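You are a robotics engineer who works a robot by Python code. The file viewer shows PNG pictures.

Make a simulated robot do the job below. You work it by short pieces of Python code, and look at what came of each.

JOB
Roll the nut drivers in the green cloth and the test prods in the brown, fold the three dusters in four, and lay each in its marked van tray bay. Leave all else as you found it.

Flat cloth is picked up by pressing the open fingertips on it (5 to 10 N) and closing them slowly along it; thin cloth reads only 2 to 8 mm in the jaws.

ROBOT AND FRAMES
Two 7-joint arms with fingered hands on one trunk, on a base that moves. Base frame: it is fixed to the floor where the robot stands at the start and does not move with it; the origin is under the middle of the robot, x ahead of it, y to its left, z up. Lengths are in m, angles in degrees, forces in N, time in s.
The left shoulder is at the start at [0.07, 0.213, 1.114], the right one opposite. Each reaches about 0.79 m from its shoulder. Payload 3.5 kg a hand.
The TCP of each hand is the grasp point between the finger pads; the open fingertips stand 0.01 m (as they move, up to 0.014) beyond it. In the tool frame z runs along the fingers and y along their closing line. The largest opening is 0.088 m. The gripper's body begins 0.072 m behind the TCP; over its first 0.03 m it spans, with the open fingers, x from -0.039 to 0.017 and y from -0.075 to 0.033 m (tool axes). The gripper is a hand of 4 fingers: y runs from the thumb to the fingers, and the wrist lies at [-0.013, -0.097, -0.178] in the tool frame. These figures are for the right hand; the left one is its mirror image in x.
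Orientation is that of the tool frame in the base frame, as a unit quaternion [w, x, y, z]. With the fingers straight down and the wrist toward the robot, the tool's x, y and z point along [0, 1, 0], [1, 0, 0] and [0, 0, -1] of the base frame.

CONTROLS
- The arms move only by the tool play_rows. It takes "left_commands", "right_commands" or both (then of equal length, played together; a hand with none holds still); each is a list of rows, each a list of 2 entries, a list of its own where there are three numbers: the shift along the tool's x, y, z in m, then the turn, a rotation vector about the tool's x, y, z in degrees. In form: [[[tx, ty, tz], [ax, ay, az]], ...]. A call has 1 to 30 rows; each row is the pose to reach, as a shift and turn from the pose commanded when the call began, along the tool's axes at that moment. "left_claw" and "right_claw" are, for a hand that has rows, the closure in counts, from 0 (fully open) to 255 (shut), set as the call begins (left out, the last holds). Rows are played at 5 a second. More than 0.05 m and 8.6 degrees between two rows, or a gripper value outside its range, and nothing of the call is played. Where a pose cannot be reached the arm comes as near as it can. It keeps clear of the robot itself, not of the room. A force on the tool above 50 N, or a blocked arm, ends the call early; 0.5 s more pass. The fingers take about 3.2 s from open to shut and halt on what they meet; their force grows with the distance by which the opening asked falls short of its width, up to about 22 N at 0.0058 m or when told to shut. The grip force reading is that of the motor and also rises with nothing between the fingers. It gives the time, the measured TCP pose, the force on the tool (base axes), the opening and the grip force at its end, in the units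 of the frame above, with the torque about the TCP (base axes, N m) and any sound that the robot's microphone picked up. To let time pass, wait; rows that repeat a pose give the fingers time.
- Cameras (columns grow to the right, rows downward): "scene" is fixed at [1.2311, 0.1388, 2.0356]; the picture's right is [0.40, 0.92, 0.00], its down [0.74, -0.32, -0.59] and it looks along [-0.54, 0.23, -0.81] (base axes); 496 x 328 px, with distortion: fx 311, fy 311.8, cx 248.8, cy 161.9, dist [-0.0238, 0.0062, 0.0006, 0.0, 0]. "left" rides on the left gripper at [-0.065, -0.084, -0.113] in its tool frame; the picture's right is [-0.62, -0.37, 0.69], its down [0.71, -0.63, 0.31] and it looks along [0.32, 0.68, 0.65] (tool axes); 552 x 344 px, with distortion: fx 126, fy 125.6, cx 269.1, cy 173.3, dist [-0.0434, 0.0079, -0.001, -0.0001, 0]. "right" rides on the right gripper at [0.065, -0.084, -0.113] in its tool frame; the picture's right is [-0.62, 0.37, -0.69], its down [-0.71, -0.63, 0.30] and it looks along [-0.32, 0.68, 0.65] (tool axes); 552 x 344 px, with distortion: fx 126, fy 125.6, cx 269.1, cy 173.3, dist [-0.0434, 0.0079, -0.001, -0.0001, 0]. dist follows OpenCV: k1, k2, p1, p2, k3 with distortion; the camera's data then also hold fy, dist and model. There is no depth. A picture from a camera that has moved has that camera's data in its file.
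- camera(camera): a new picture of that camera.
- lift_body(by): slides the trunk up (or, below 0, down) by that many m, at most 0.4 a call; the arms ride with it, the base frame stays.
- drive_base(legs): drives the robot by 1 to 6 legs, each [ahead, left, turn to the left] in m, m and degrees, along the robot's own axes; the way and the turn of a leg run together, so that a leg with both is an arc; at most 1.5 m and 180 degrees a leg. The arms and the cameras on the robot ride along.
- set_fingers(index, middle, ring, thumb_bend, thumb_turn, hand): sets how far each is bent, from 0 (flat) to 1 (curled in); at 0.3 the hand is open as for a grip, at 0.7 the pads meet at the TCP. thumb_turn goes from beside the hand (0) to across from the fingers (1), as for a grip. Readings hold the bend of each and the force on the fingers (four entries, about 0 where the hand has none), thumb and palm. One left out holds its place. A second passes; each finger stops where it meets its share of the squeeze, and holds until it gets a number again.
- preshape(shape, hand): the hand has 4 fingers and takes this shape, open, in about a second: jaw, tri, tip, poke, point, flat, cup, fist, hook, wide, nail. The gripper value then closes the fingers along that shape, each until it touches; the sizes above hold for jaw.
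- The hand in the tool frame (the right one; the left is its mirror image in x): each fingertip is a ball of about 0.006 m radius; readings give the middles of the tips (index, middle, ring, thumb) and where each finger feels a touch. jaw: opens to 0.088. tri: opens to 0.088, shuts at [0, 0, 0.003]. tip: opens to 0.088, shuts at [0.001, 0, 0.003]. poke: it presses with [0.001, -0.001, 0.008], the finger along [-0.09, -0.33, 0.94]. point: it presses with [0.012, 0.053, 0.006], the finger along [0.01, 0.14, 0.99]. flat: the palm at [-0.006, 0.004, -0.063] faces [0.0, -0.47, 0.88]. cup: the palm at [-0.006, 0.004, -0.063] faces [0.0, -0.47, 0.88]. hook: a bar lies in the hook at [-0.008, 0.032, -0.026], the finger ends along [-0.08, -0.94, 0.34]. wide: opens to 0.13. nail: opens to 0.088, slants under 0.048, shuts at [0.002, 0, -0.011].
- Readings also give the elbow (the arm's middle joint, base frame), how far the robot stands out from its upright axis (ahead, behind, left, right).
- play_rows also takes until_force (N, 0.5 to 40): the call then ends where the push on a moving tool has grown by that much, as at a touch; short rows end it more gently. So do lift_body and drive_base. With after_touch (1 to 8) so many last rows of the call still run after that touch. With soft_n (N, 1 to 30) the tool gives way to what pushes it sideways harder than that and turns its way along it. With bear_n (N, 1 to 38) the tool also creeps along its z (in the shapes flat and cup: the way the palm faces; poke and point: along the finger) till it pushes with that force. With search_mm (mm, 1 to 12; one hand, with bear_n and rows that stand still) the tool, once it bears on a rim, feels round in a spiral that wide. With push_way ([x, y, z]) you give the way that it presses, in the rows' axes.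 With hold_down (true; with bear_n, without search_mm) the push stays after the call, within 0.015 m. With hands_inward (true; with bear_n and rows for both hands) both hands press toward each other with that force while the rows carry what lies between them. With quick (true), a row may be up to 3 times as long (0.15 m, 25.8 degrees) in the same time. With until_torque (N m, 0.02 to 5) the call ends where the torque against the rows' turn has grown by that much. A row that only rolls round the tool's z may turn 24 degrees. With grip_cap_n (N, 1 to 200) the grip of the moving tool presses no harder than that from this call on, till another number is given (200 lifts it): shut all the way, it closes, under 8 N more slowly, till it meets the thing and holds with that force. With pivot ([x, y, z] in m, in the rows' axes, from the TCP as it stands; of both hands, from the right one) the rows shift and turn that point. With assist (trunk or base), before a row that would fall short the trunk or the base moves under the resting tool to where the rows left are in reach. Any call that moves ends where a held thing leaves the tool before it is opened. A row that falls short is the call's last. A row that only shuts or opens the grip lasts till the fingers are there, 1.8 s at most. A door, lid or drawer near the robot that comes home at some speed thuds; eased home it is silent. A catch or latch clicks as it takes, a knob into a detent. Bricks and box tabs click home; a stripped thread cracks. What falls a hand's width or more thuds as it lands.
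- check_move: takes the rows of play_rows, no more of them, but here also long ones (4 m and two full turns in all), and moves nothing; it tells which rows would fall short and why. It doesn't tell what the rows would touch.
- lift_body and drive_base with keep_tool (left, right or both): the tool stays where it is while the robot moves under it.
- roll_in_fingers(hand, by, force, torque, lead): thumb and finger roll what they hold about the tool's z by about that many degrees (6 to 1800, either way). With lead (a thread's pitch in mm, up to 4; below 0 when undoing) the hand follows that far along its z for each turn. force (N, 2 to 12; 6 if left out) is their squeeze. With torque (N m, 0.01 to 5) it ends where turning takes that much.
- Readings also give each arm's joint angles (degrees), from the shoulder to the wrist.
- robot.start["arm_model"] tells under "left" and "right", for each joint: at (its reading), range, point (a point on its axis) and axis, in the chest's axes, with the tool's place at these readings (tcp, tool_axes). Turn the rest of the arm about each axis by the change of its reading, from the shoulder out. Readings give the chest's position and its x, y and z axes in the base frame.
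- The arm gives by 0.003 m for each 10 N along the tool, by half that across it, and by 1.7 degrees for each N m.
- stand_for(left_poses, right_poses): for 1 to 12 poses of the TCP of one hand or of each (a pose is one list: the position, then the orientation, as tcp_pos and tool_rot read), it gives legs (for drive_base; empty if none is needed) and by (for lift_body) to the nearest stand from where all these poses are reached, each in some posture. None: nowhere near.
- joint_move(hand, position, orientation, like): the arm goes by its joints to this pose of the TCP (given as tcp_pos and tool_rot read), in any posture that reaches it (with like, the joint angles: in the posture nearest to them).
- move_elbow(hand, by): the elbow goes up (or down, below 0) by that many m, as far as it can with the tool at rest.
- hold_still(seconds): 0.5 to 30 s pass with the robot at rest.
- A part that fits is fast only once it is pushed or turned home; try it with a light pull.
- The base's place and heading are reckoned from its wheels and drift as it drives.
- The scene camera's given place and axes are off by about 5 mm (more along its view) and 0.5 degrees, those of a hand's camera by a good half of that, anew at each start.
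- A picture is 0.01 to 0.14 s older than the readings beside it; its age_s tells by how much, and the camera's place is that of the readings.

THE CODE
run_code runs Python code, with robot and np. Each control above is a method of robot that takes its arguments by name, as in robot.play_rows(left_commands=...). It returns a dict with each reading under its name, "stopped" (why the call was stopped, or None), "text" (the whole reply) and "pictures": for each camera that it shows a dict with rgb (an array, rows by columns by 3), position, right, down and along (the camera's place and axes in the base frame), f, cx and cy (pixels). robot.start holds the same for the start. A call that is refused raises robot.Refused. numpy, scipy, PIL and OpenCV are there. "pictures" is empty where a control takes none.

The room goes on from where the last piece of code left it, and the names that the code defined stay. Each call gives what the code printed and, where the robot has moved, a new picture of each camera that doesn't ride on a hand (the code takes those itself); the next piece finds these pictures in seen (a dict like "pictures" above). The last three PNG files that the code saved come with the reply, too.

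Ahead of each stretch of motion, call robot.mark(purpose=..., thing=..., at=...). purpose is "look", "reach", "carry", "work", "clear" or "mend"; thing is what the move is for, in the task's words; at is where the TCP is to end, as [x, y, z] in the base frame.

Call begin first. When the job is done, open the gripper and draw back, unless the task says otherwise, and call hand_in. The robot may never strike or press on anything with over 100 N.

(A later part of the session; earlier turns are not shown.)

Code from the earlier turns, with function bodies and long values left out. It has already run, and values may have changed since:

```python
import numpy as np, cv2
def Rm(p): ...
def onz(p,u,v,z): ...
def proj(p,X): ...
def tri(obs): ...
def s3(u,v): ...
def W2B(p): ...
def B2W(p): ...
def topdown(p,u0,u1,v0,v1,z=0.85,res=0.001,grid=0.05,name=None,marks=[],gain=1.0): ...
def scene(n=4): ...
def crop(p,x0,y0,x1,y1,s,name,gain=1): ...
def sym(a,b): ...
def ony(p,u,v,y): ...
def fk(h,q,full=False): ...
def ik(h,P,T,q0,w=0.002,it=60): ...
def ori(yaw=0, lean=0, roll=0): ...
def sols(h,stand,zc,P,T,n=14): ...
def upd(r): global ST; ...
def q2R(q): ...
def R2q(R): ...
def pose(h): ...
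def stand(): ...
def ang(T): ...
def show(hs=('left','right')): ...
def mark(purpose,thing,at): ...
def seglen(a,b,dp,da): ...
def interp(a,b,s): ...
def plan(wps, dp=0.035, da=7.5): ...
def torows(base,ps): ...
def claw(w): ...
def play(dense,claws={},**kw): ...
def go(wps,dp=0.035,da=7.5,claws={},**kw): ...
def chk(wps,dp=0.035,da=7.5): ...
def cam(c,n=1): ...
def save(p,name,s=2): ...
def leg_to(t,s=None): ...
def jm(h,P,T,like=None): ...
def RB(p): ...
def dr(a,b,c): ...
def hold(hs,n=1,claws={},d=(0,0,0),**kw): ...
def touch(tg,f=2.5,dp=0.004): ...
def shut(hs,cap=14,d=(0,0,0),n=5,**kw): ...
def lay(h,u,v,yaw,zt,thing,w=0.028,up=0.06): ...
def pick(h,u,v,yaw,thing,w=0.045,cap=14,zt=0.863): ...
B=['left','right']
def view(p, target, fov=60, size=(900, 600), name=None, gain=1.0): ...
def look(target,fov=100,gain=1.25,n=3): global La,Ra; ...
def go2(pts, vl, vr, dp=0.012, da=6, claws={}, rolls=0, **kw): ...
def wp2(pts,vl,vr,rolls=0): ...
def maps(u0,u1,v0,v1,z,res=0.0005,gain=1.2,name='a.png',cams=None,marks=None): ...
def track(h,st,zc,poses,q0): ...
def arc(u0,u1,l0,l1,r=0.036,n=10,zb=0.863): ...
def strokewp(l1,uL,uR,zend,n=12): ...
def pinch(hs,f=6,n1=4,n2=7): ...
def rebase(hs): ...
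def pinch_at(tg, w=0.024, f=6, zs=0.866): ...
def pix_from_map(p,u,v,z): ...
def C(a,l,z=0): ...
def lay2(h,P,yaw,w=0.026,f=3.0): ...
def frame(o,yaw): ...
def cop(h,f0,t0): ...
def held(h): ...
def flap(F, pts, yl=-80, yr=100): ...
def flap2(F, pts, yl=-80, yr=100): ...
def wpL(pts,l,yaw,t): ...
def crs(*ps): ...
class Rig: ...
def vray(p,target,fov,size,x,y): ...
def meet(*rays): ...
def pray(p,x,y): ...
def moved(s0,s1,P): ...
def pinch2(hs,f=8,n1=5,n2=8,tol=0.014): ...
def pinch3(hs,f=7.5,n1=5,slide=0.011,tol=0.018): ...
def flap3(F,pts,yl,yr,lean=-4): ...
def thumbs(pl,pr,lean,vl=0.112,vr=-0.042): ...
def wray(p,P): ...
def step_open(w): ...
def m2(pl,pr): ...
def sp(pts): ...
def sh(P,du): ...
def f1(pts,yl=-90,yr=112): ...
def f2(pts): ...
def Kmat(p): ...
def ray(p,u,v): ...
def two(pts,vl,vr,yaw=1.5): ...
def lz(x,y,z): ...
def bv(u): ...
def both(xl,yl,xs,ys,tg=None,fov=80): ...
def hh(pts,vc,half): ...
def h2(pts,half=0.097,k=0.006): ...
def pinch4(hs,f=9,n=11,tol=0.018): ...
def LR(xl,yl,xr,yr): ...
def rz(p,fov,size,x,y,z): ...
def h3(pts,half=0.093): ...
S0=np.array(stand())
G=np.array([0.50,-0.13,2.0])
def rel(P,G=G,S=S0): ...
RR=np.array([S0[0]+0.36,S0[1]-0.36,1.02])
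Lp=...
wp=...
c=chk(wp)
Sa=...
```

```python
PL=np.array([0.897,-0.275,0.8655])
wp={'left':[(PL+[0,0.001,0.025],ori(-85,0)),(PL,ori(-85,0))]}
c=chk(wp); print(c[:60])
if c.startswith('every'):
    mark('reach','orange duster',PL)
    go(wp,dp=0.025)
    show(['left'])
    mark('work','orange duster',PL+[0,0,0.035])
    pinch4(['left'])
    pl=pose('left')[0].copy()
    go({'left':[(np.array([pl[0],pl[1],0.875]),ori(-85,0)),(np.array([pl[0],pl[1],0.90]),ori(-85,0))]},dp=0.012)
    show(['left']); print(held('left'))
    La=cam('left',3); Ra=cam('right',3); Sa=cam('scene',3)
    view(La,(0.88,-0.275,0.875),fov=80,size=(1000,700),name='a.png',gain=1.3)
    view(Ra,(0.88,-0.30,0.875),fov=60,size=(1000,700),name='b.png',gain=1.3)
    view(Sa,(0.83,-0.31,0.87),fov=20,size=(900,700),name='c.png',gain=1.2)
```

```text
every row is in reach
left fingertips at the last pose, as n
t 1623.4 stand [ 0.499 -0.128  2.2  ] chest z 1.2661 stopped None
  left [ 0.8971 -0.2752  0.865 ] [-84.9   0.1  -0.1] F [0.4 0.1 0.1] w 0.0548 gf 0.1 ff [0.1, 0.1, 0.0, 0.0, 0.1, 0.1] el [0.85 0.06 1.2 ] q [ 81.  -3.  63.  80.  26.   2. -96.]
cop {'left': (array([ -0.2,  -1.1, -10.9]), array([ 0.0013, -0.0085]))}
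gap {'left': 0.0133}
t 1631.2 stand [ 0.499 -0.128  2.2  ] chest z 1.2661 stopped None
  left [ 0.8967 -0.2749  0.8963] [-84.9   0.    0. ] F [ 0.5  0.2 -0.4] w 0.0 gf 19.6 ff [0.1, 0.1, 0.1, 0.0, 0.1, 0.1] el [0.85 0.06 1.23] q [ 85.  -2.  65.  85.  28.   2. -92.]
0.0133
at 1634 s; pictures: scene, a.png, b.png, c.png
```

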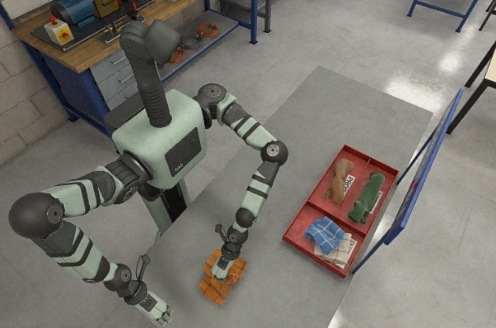

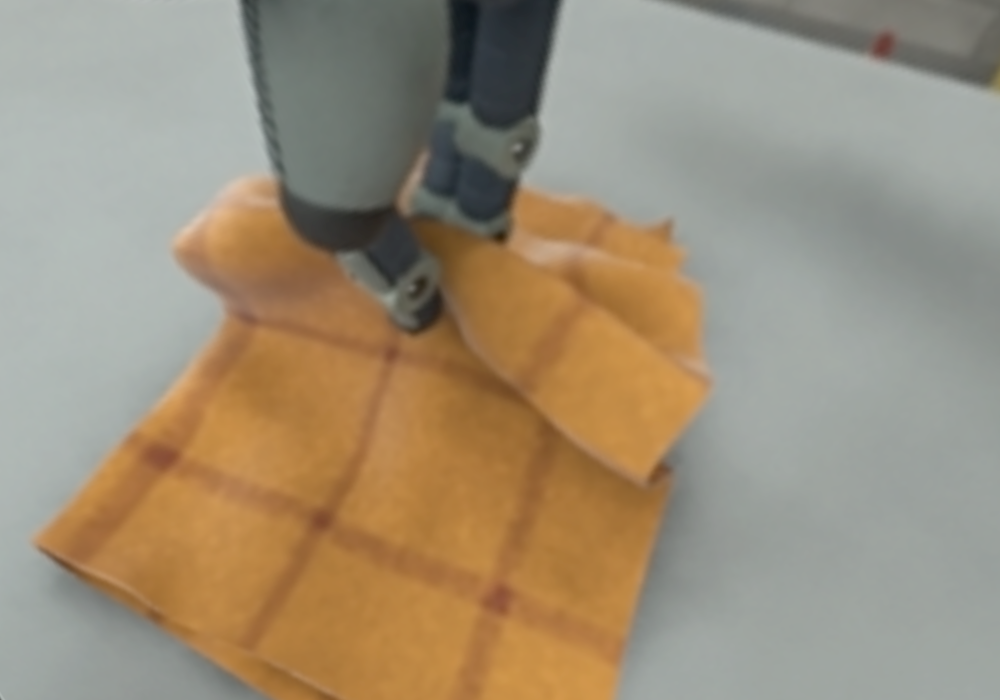

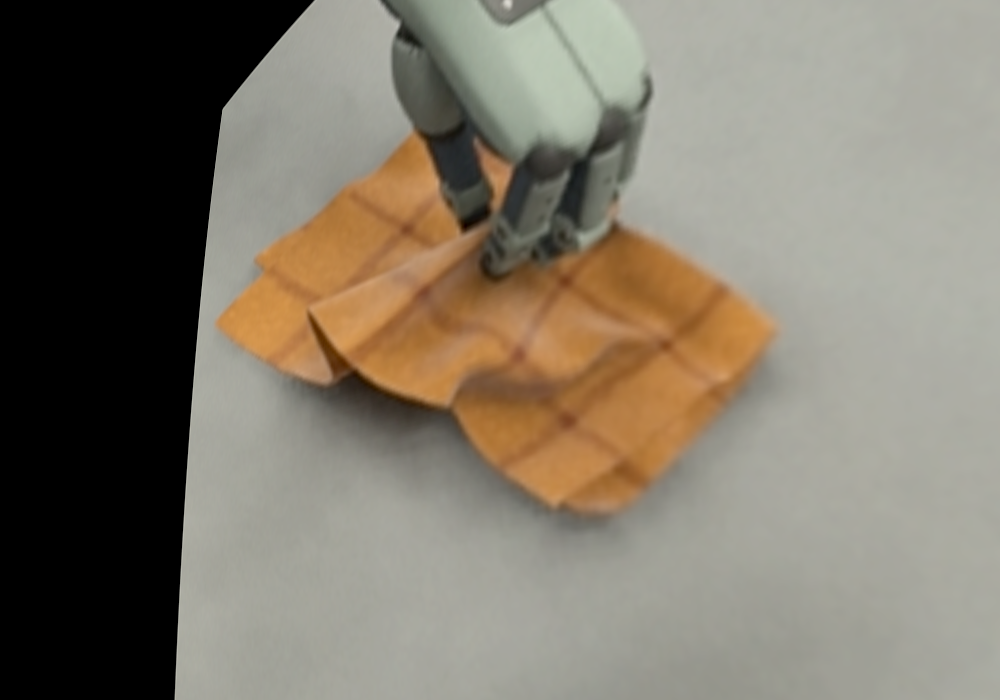

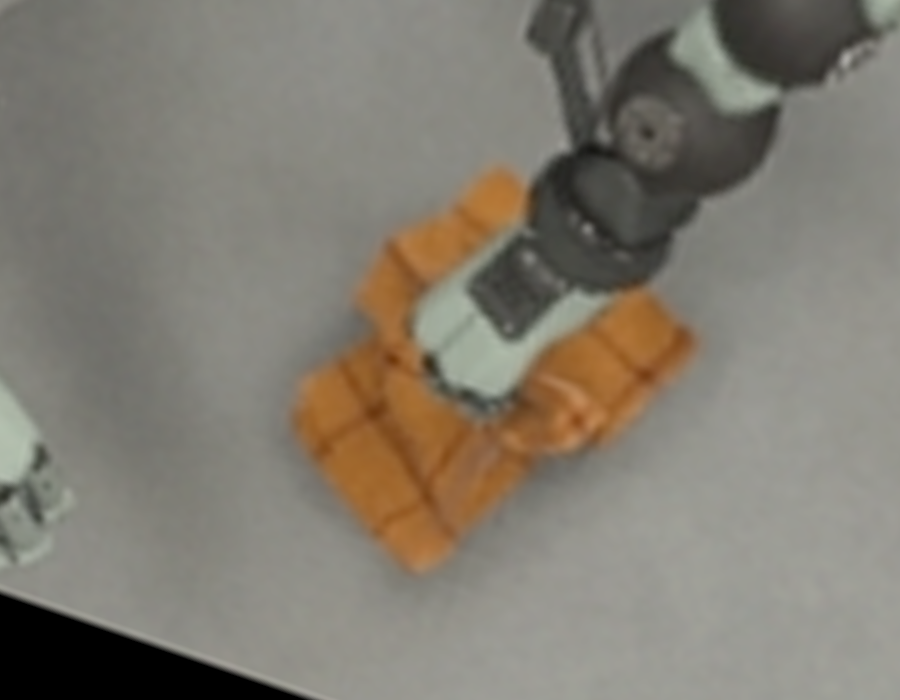

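```python
Ra=cam('right',6)
view(Ra,(0.85,-0.28,0.875),fov=24,size=(1000,700),name='a.png',gain=1.8)
view(La,(0.84,-0.275,0.875),fov=40,size=(1000,700),name='b.png',gain=1.4)
```

```text
at 1638 s; pictures: a.png, b.png
```

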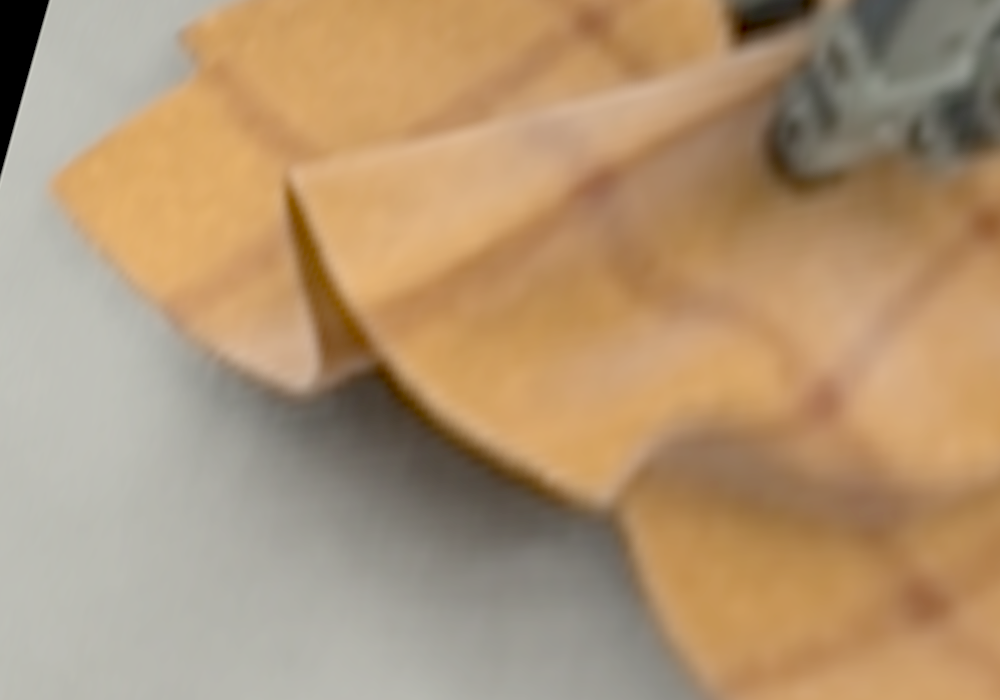

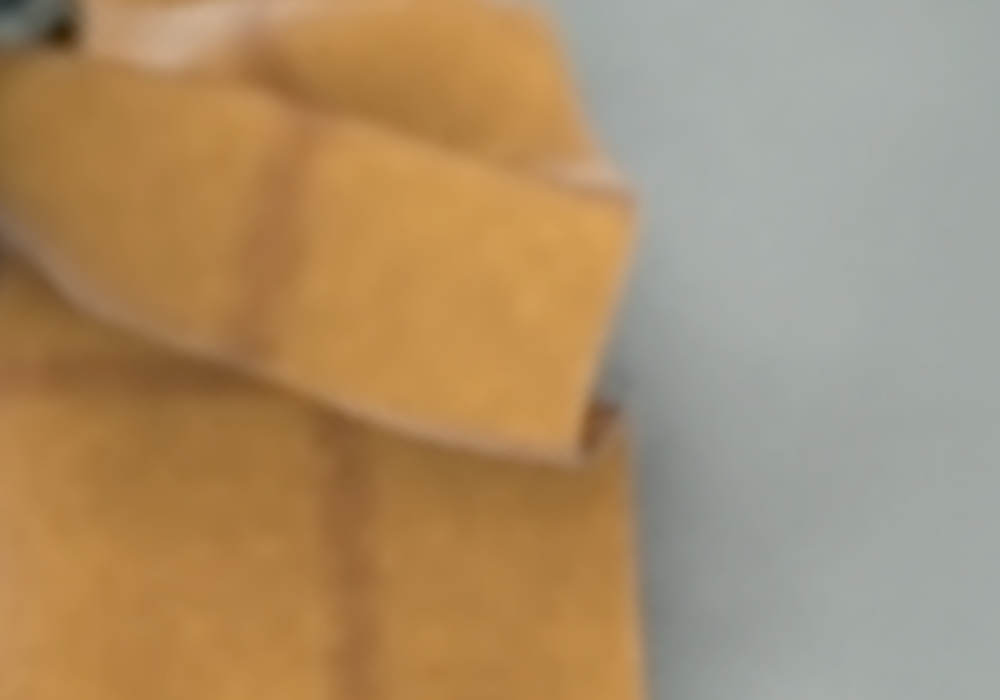

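```python
mark('work','orange duster',(0.897,-0.275,1.01))
go({'left':[(np.array([0.897,-0.275,0.95]),ori(-85,0)),(np.array([0.897,-0.272,1.01]),ori(-84,0))]},dp=0.018)
show(['left']); print(held('left'))
La=cam('left',3); Ra=cam('right',4); Sa=cam('scene',3)
view(La,(0.89,-0.275,0.96),fov=80,size=(1000,700),name='a.png',gain=1.3)
view(Ra,(0.89,-0.28,0.95),fov=55,size=(1000,700),name='b.png',gain=1.4)
view(Sa,(0.84,-0.31,0.95),fov=18,size=(900,700),name='c.png',gain=1.2)
```

```text
t 1639.5 stand [ 0.499 -0.128  2.2  ] chest z 1.2663 stopped None
  left [ 0.8972 -0.2725  1.0092] [-84.3   0.4  -0.4] F [ 0.5  0.1 -0.3] w 0.0 gf 20.7 ff [0.0, 0.0, 0.1, 0.1, 0.0, 0.1] el [0.85 0.08 1.3 ] q [ 99.   2.  74.  95.  37.  -3. -81.]
0.0121
at 1641 s; pictures: scene, a.png, b.png, c.png
```

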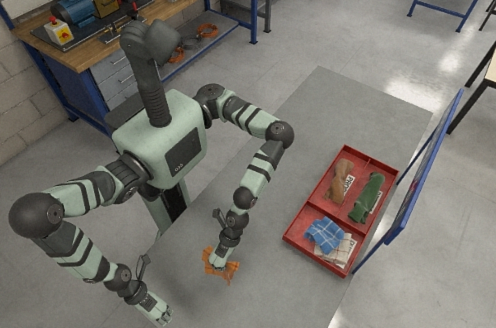

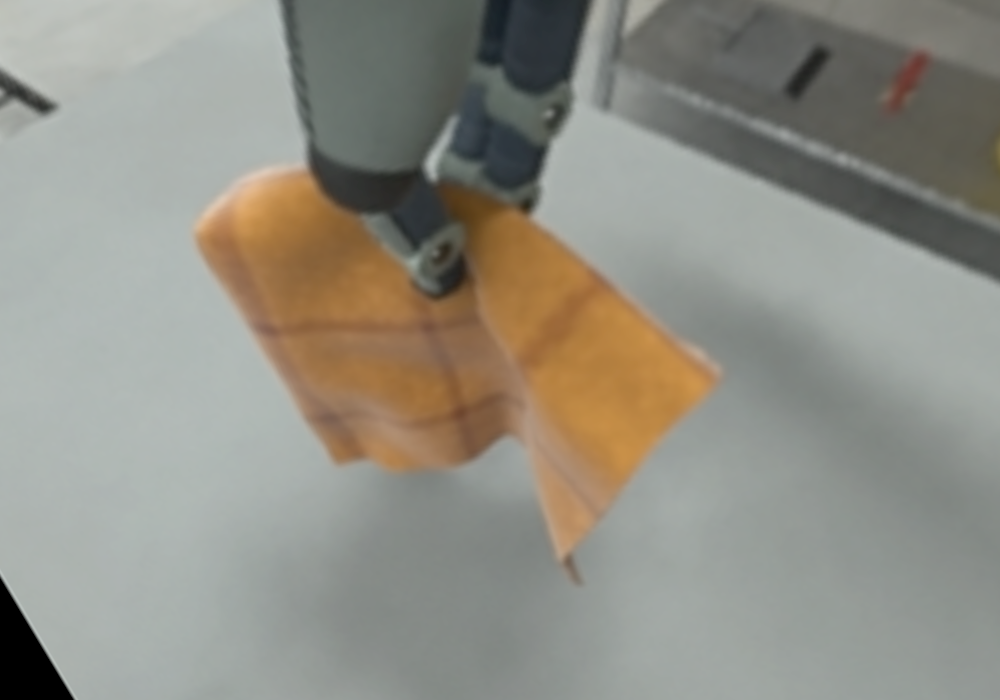

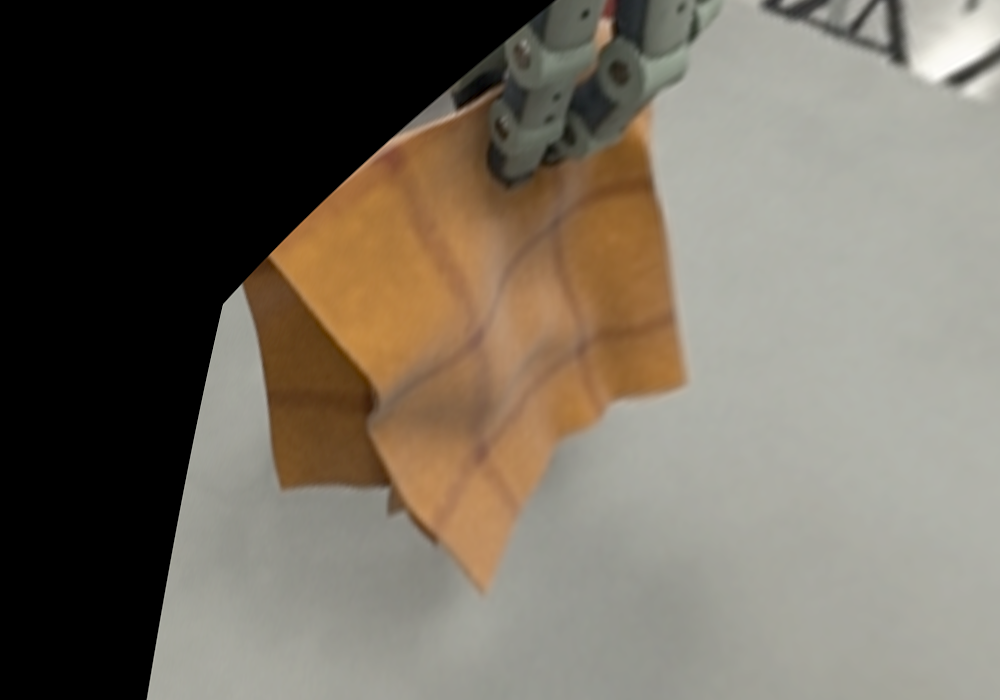

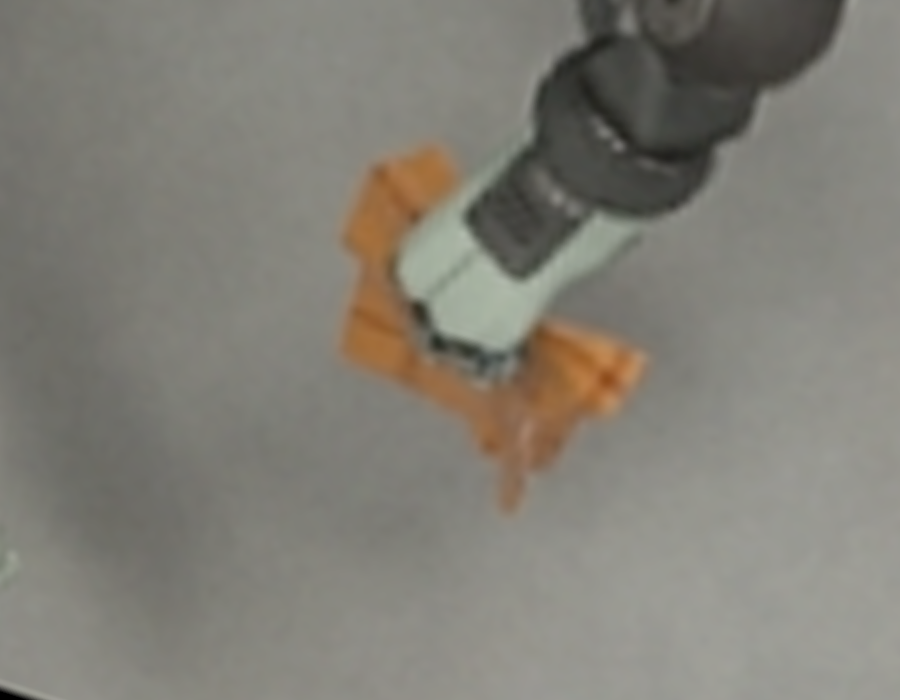

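```python
wp={'left':[(np.array([0.905,-0.22,1.035]),ori(-70,0)),(np.array([0.955,-0.06,1.05]),ori(-35,2)),(np.array([1.015,0.098,1.045]),ori(4,5))]}
c=chk(wp); print(c[:60])
if c.startswith('every'):
    mark('carry','orange duster',(1.015,0.098,1.045))
    go(wp,dp=0.025,da=5.5)
    show(['left']); print(held('left'))
    La=cam('left',3); Ra=cam('right',4); Sa=cam('scene',3)
    pl=pose('left')[0]
    topdown(La,0.93,1.30,-0.08,0.28,z=0.895,res=0.0004,name='a.png',gain=1.2,marks=[pl])
    view(La,(1.02,0.09,0.95),fov=80,size=(1000,700),name='b.png',gain=1.3)
    view(Sa,(1.0,0.05,0.93),fov=20,size=(900,700),name='c.png',gain=1.2)
```

```text
every row is in reach
left fingertips at the last pose, as n
t 1645.3 stand [ 0.499 -0.128  2.2  ] chest z 1.2671 stopped None
  left [1.013  0.0995 1.0448] [ 4.4  4.9 -0.5] F [ 0.1 -0.1 -0.1] w 0.0 gf 20.2 ff [0.1, 0.0, 0.0, 0.0, 0.0, 0.0] el [0.77 0.29 1.34] q [110.  45.  69. 110.  65.  18. -26.]
0.013
at 1646 s; pictures: scene, a.png, b.png, c.png
```

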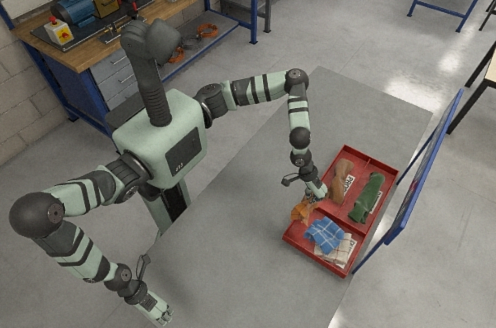

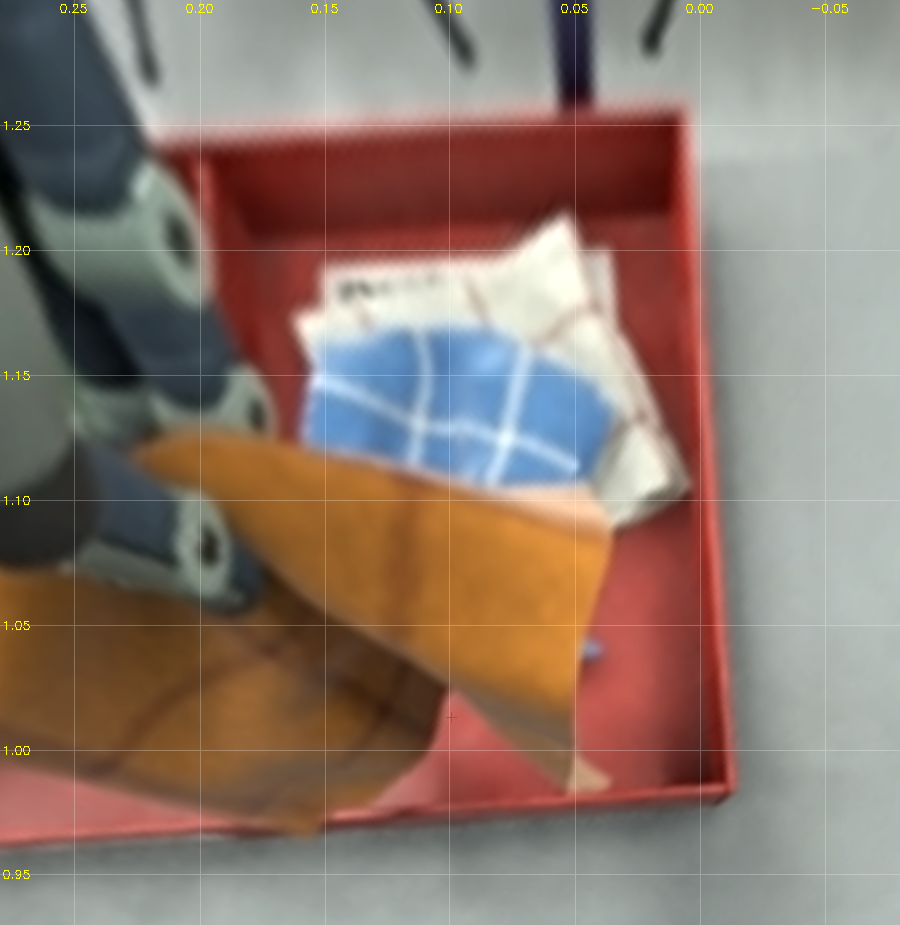

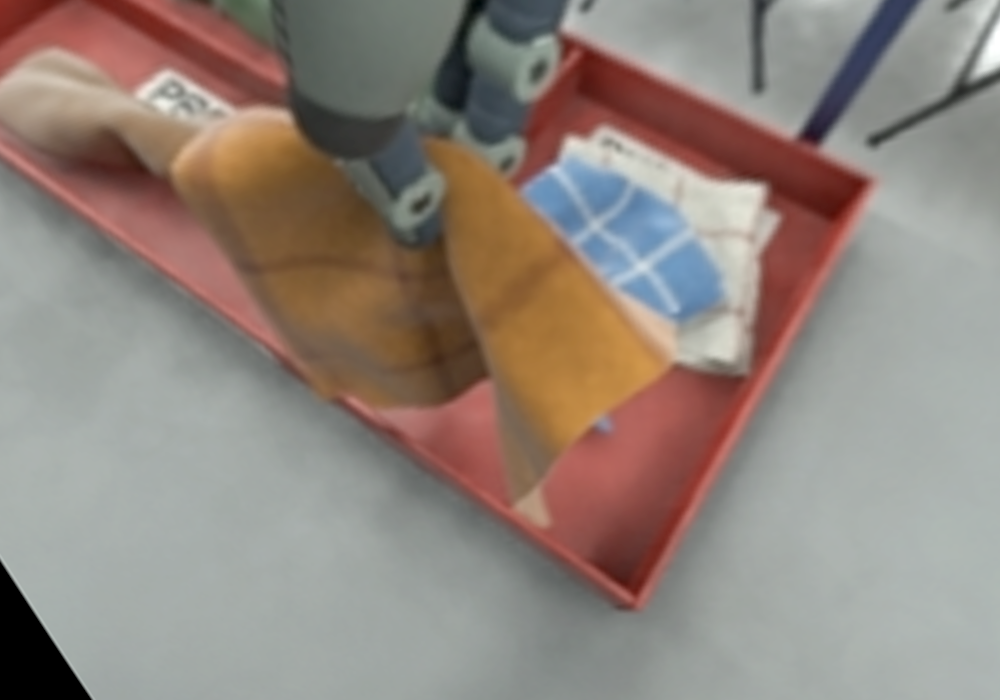

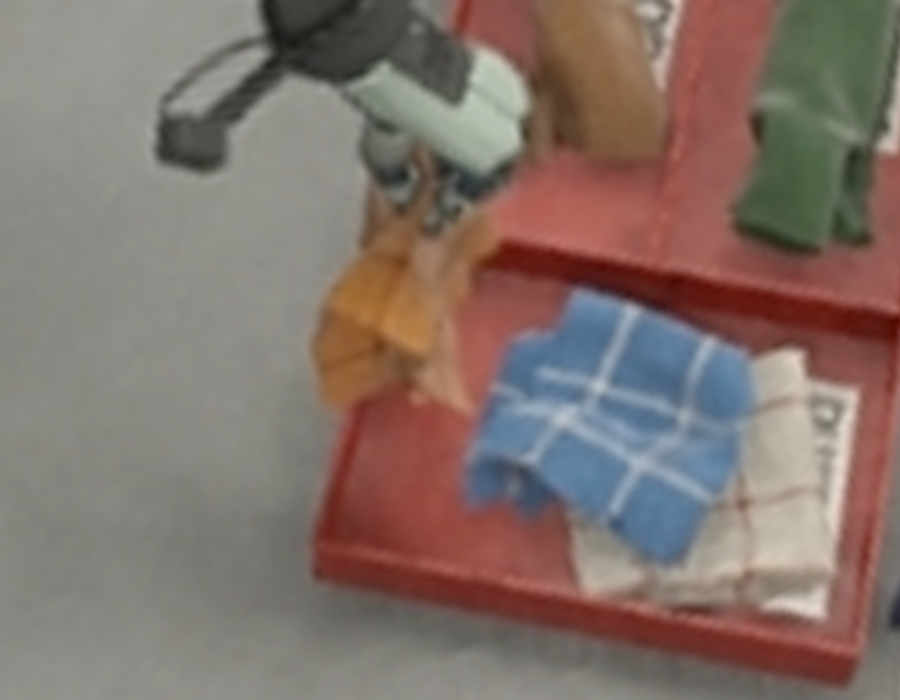

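```python
pts=[(1.008,1.01,8),(1.007,0.985,9),(1.014,0.971,10),(1.037,0.957,11),(1.07,0.94,13),(1.10,0.924,15),(1.125,0.912,15)]
wp={'left':[(np.array([u,0.095+(u-1.01)*0.06,z]),ori(4,l)) for u,z,l in pts]}
c=chk(wp); print(c[:60])
if c.startswith('every'):
    mark('carry','orange duster',(1.125,0.102,0.912))
    go(wp,dp=0.014)
    show(['left']); print(held('left'))
    La=cam('left',3); Sa=cam('scene',3)
    pl=pose('left')[0]
    topdown(La,0.93,1.30,-0.08,0.28,z=0.89,res=0.0004,name='a.png',gain=1.2,marks=[pl])
    view(La,(1.07,0.09,0.89),fov=90,size=(1000,700),name='b.png',gain=1.3)
    view(Sa,(1.04,0.05,0.90),fov=18,size=(900,700),name='c.png',gain=1.2)
```

```text
every row is in reach
left fingertips at the last pose, as n
t 1650.4 stand [ 0.499 -0.128  2.2  ] chest z 1.2652 stopped None
  left [1.1261 0.1016 0.9125] [ 3.8 14.8  0.5] F [ 0.3  0.1 -0.1] w 0.0 gf 20.4 ff [0.0, 0.1, 0.0, 0.1, 0.1, 0.1] el [0.84 0.17 1.25] q [ 90.  19.  60.  52.  48.  -4. -49.]
0.013
at 1650 s; pictures: scene, a.png, b.png, c.png
```

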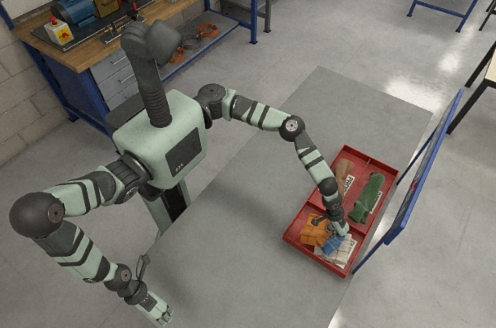

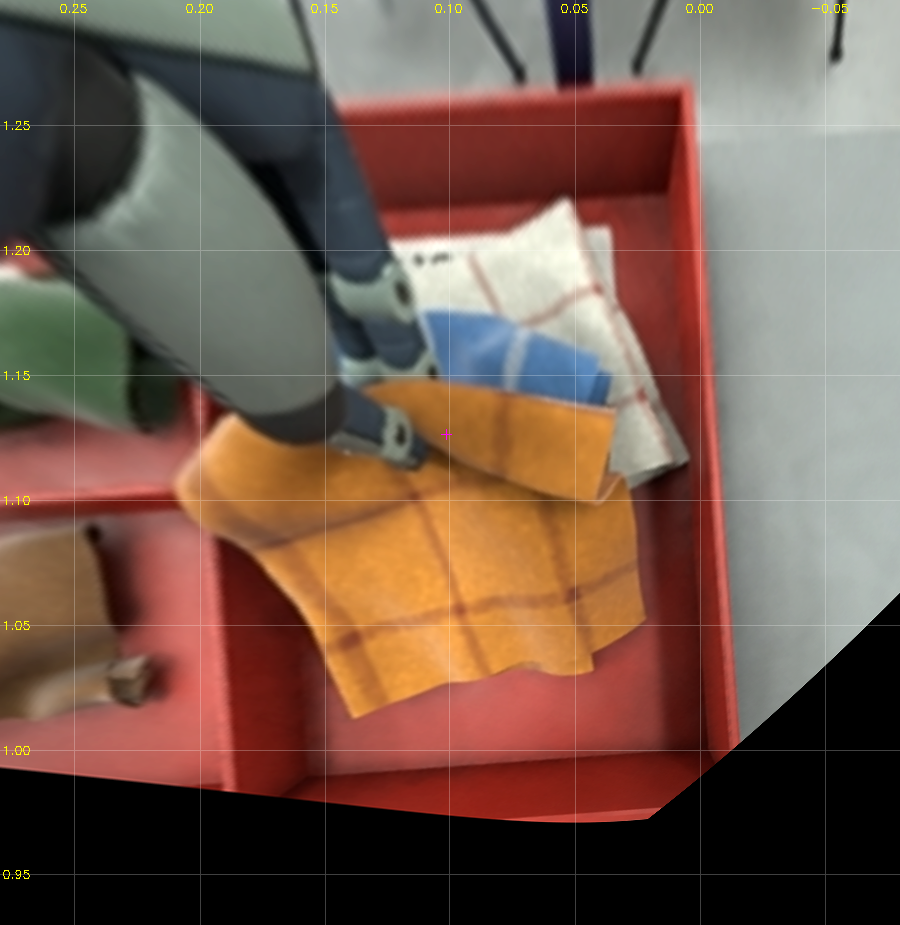

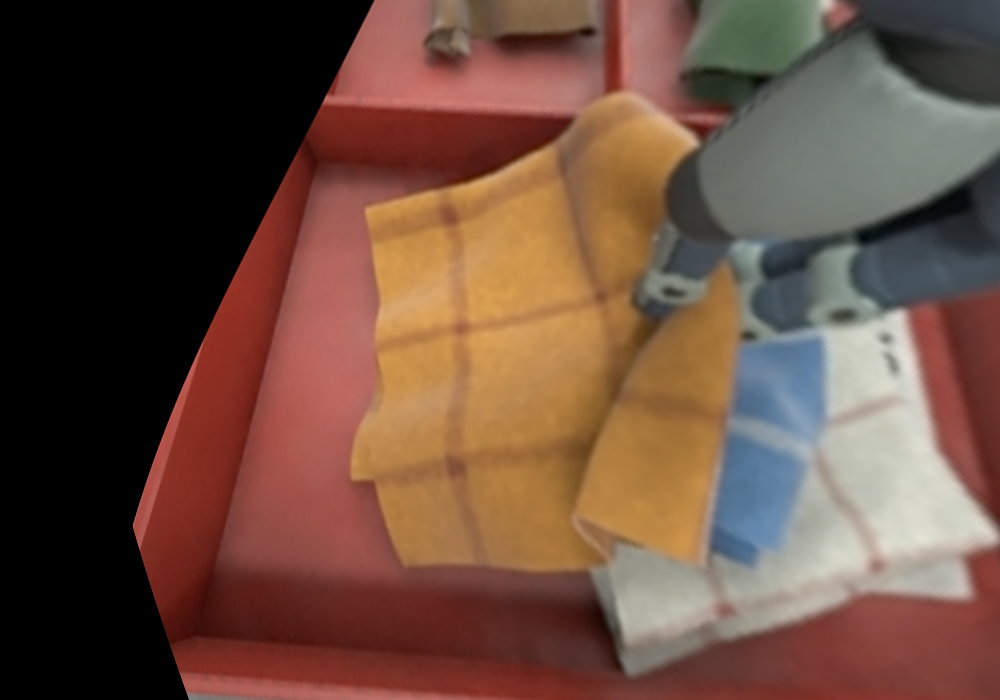

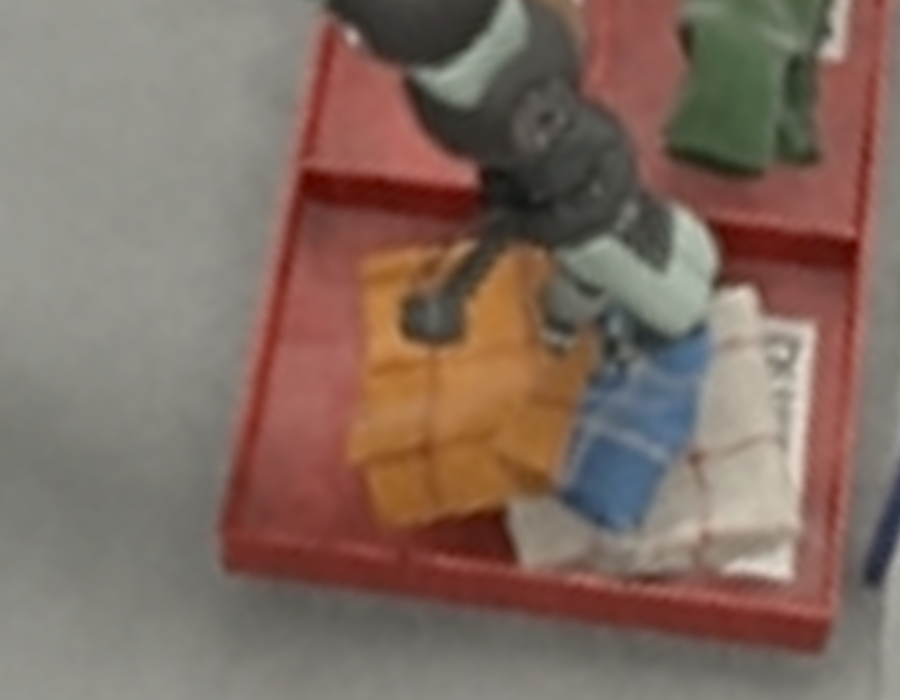

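```python
Sa=cam('scene',8); Ra=cam('right',8)
view(Sa,(1.04,0.02,0.89),fov=10,size=(900,700),name='c.png',gain=1.5)
try:
    view(Ra,(1.08,0.08,0.89),fov=24,size=(900,600),name='b.png',gain=1.5)
except Exception as e: print(e)
view(La,(1.09,0.03,0.89),fov=45,size=(1000,700),name='a.png',gain=1.5)
```

```text
at 1650 s; pictures: c.png, b.png, a.png
```

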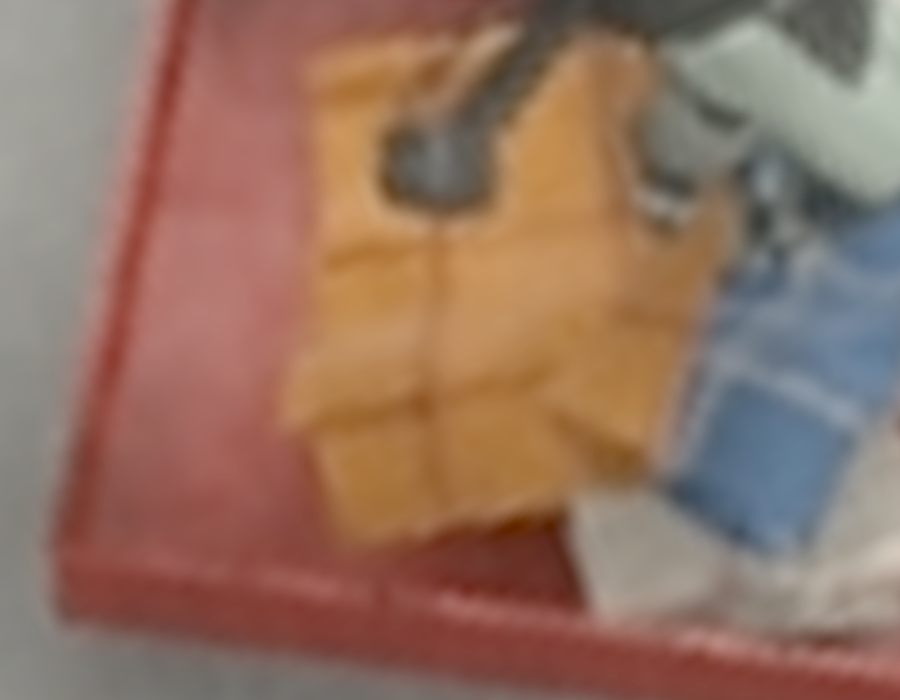

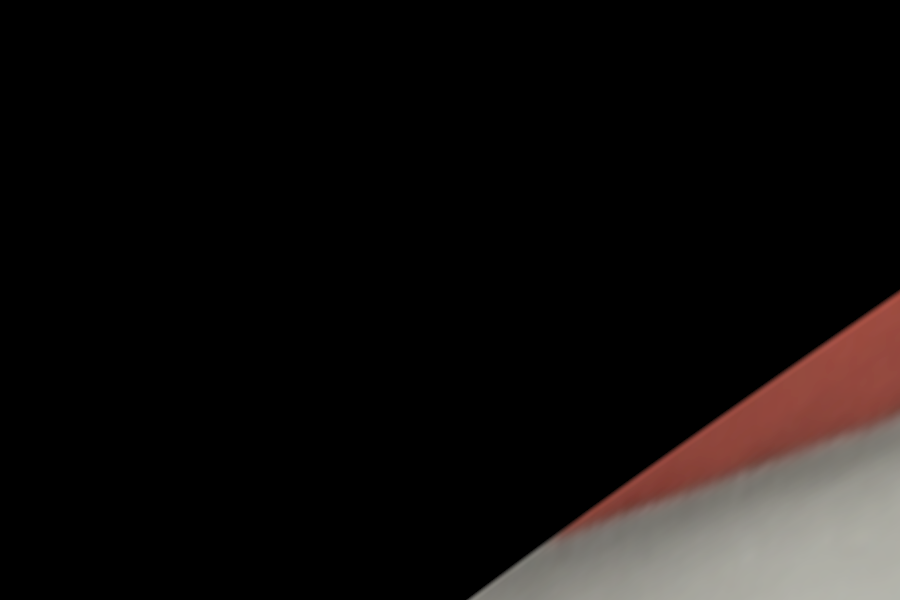

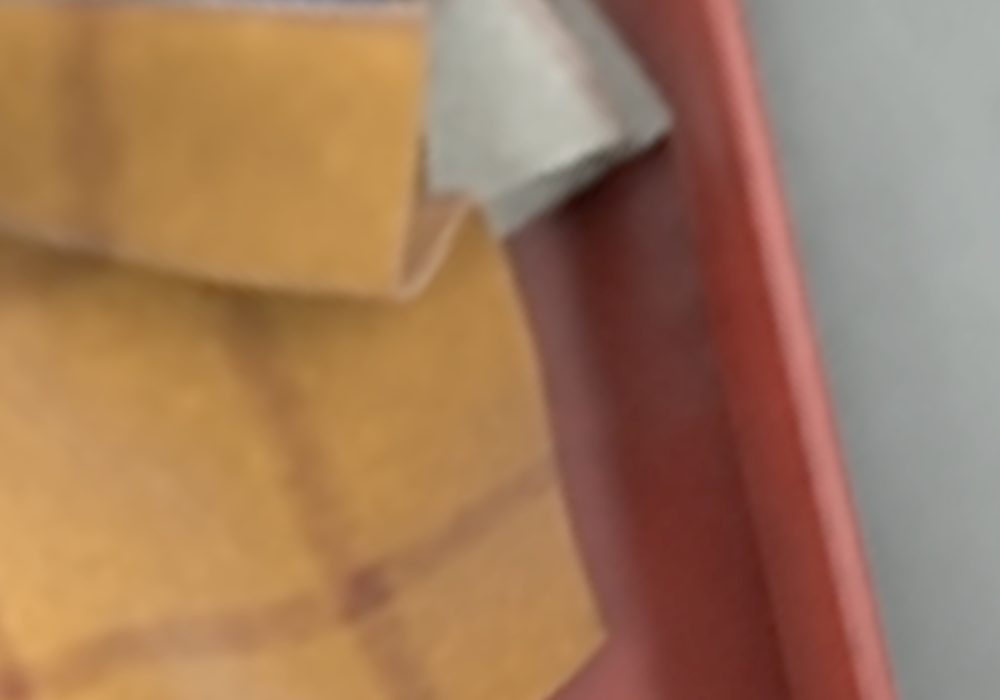

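```python
go({'left':[(np.array([1.131,0.102,0.906]),ori(4,15))]},dp=0.01)
mark('clear','orange duster',(1.08,0.10,0.99))
hold(['left'],n=6,claws={'left':claw(0.042)})
wp={'left':[(np.array([1.136,0.102,0.935]),ori(4,14)),(np.array([1.12,0.102,0.97]),ori(4,9)),(np.array([1.07,0.11,0.99]),ori(4,2))]}
print(chk(wp)[:40])
go(wp,dp=0.018)
show(['left'])
La=cam('left',4); Sa=cam('scene',6)
topdown(La,0.93,1.30,-0.08,0.28,z=0.89,res=0.0004,name='a.png',gain=1.2)
view(La,(1.08,0.09,0.89),fov=65,size=(1000,700),name='b.png',gain=1.3)
view(Sa,(1.04,0.05,0.90),fov=16,size=(900,700),name='c.png',gain=1.2)
```

```text
every row is in reach
left fingertips at
t 1655.6 stand [ 0.499 -0.128  2.2  ] chest z 1.2666 stopped None
  left [1.07   0.1107 0.9896] [ 4.2  2.3 -0.1] F [ 0.5  0.4 -0.2] w 0.0419 gf 0.1 ff [0.1, 0.0, 0.0, 0.0, 0.0, 0.0] el [0.79 0.27 1.3 ] q [102.  41.  65.  95.  51.  21. -38.]
at 1656 s; pictures: scene, a.png, b.png, c.png
```

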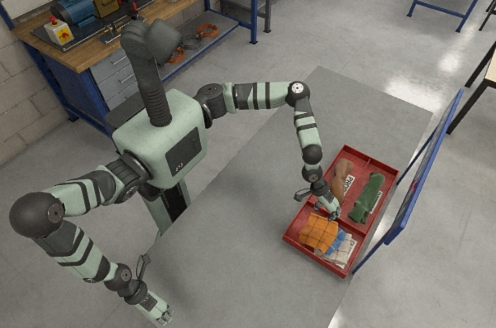

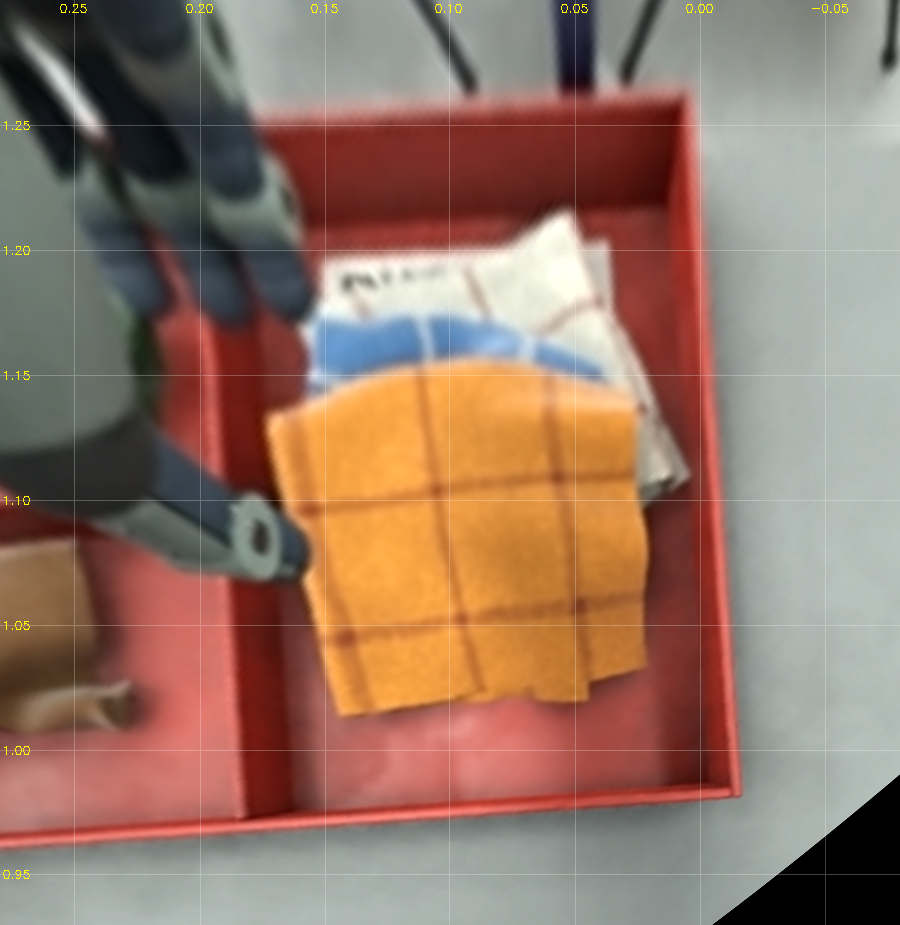

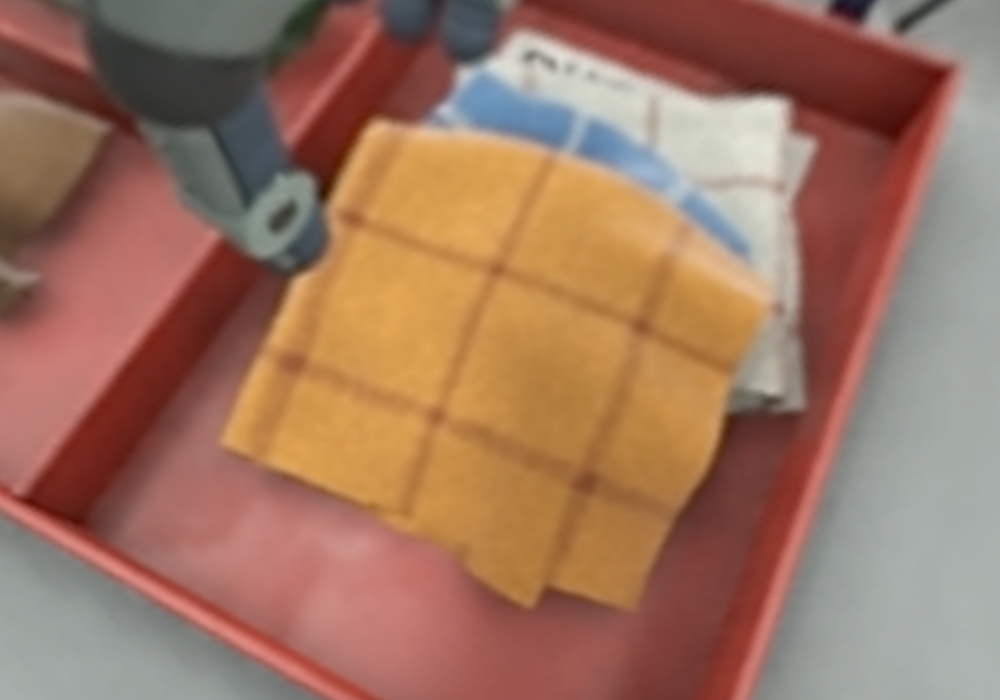

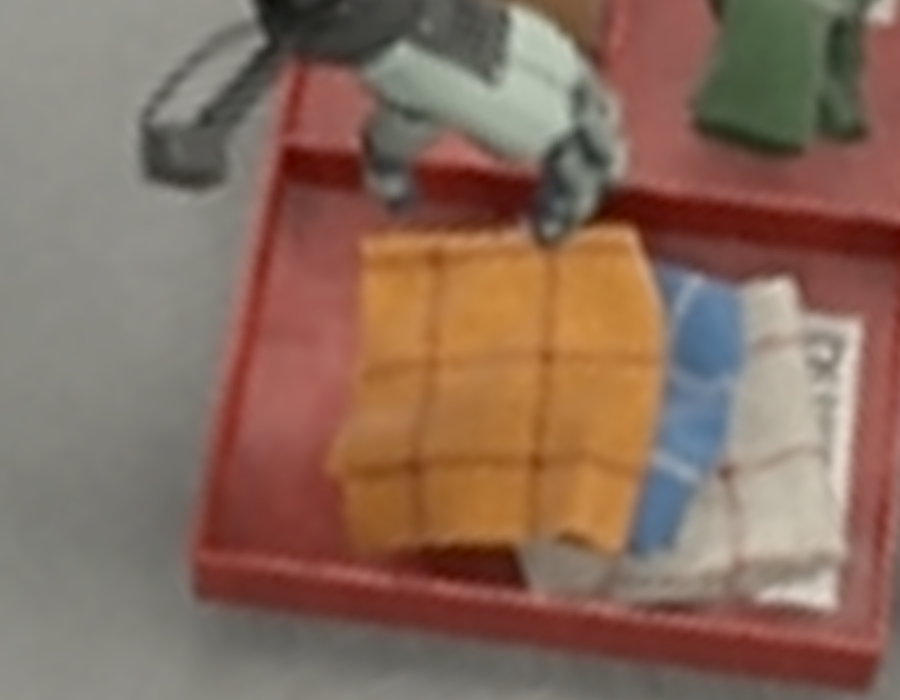

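```python
mark('clear','orange duster',(0.85,0.12,0.96))
wp={'left':[(np.array([0.96,0.115,0.98]),ori(4,0)),(np.array([0.86,0.12,0.955]),ori(4,0))]}
c=chk(wp); print(c[:60])
if c.startswith('every'):
    go(wp,claws={'left':0})
    show(B)
    La=cam('left',8); Sa=cam('scene',8)
    view(La,(1.08,0.085,0.885),fov=36,size=(1000,700),name='a.png',gain=1.4)
    view(Sa,(1.05,0.02,0.89),fov=11,size=(900,700),name='b.png',gain=1.4)
    topdown(Sa,0.88,1.30,-0.12,0.68,z=0.875,res=0.0006,name='c.png',gain=1.2)
```

```text
every row is in reach
left fingertips at the last pose, as n
t 1657.7 stand [ 0.499 -0.128  2.2  ] chest z 1.2667 stopped None
  left [0.8599 0.1205 0.9554] [ 4.  -0.2 -0.2] F [0.3 0.2 0. ] w 0.0865 gf 0.1 ff [0.0, 0.0, 0.0, 0.0, 0.1, 0.0] el [0.7  0.35 1.28] q [100.  64.  57. 143.  58.  52. -21.]
  right [ 0.8645 -0.4868  1.0183] [ 5.3 -0.2  0.1] F [ 0.8 -0.7  0.5] w 0.034 gf 0.0 ff [0.1, 0.0, 0.0, 0.0, 0.1, 0.1] el [ 0.68 -0.53  1.47] q [162.  37. -44. 138. -21.  17. -62.]
at 1658 s; pictures: scene, a.png, b.png, c.png
```

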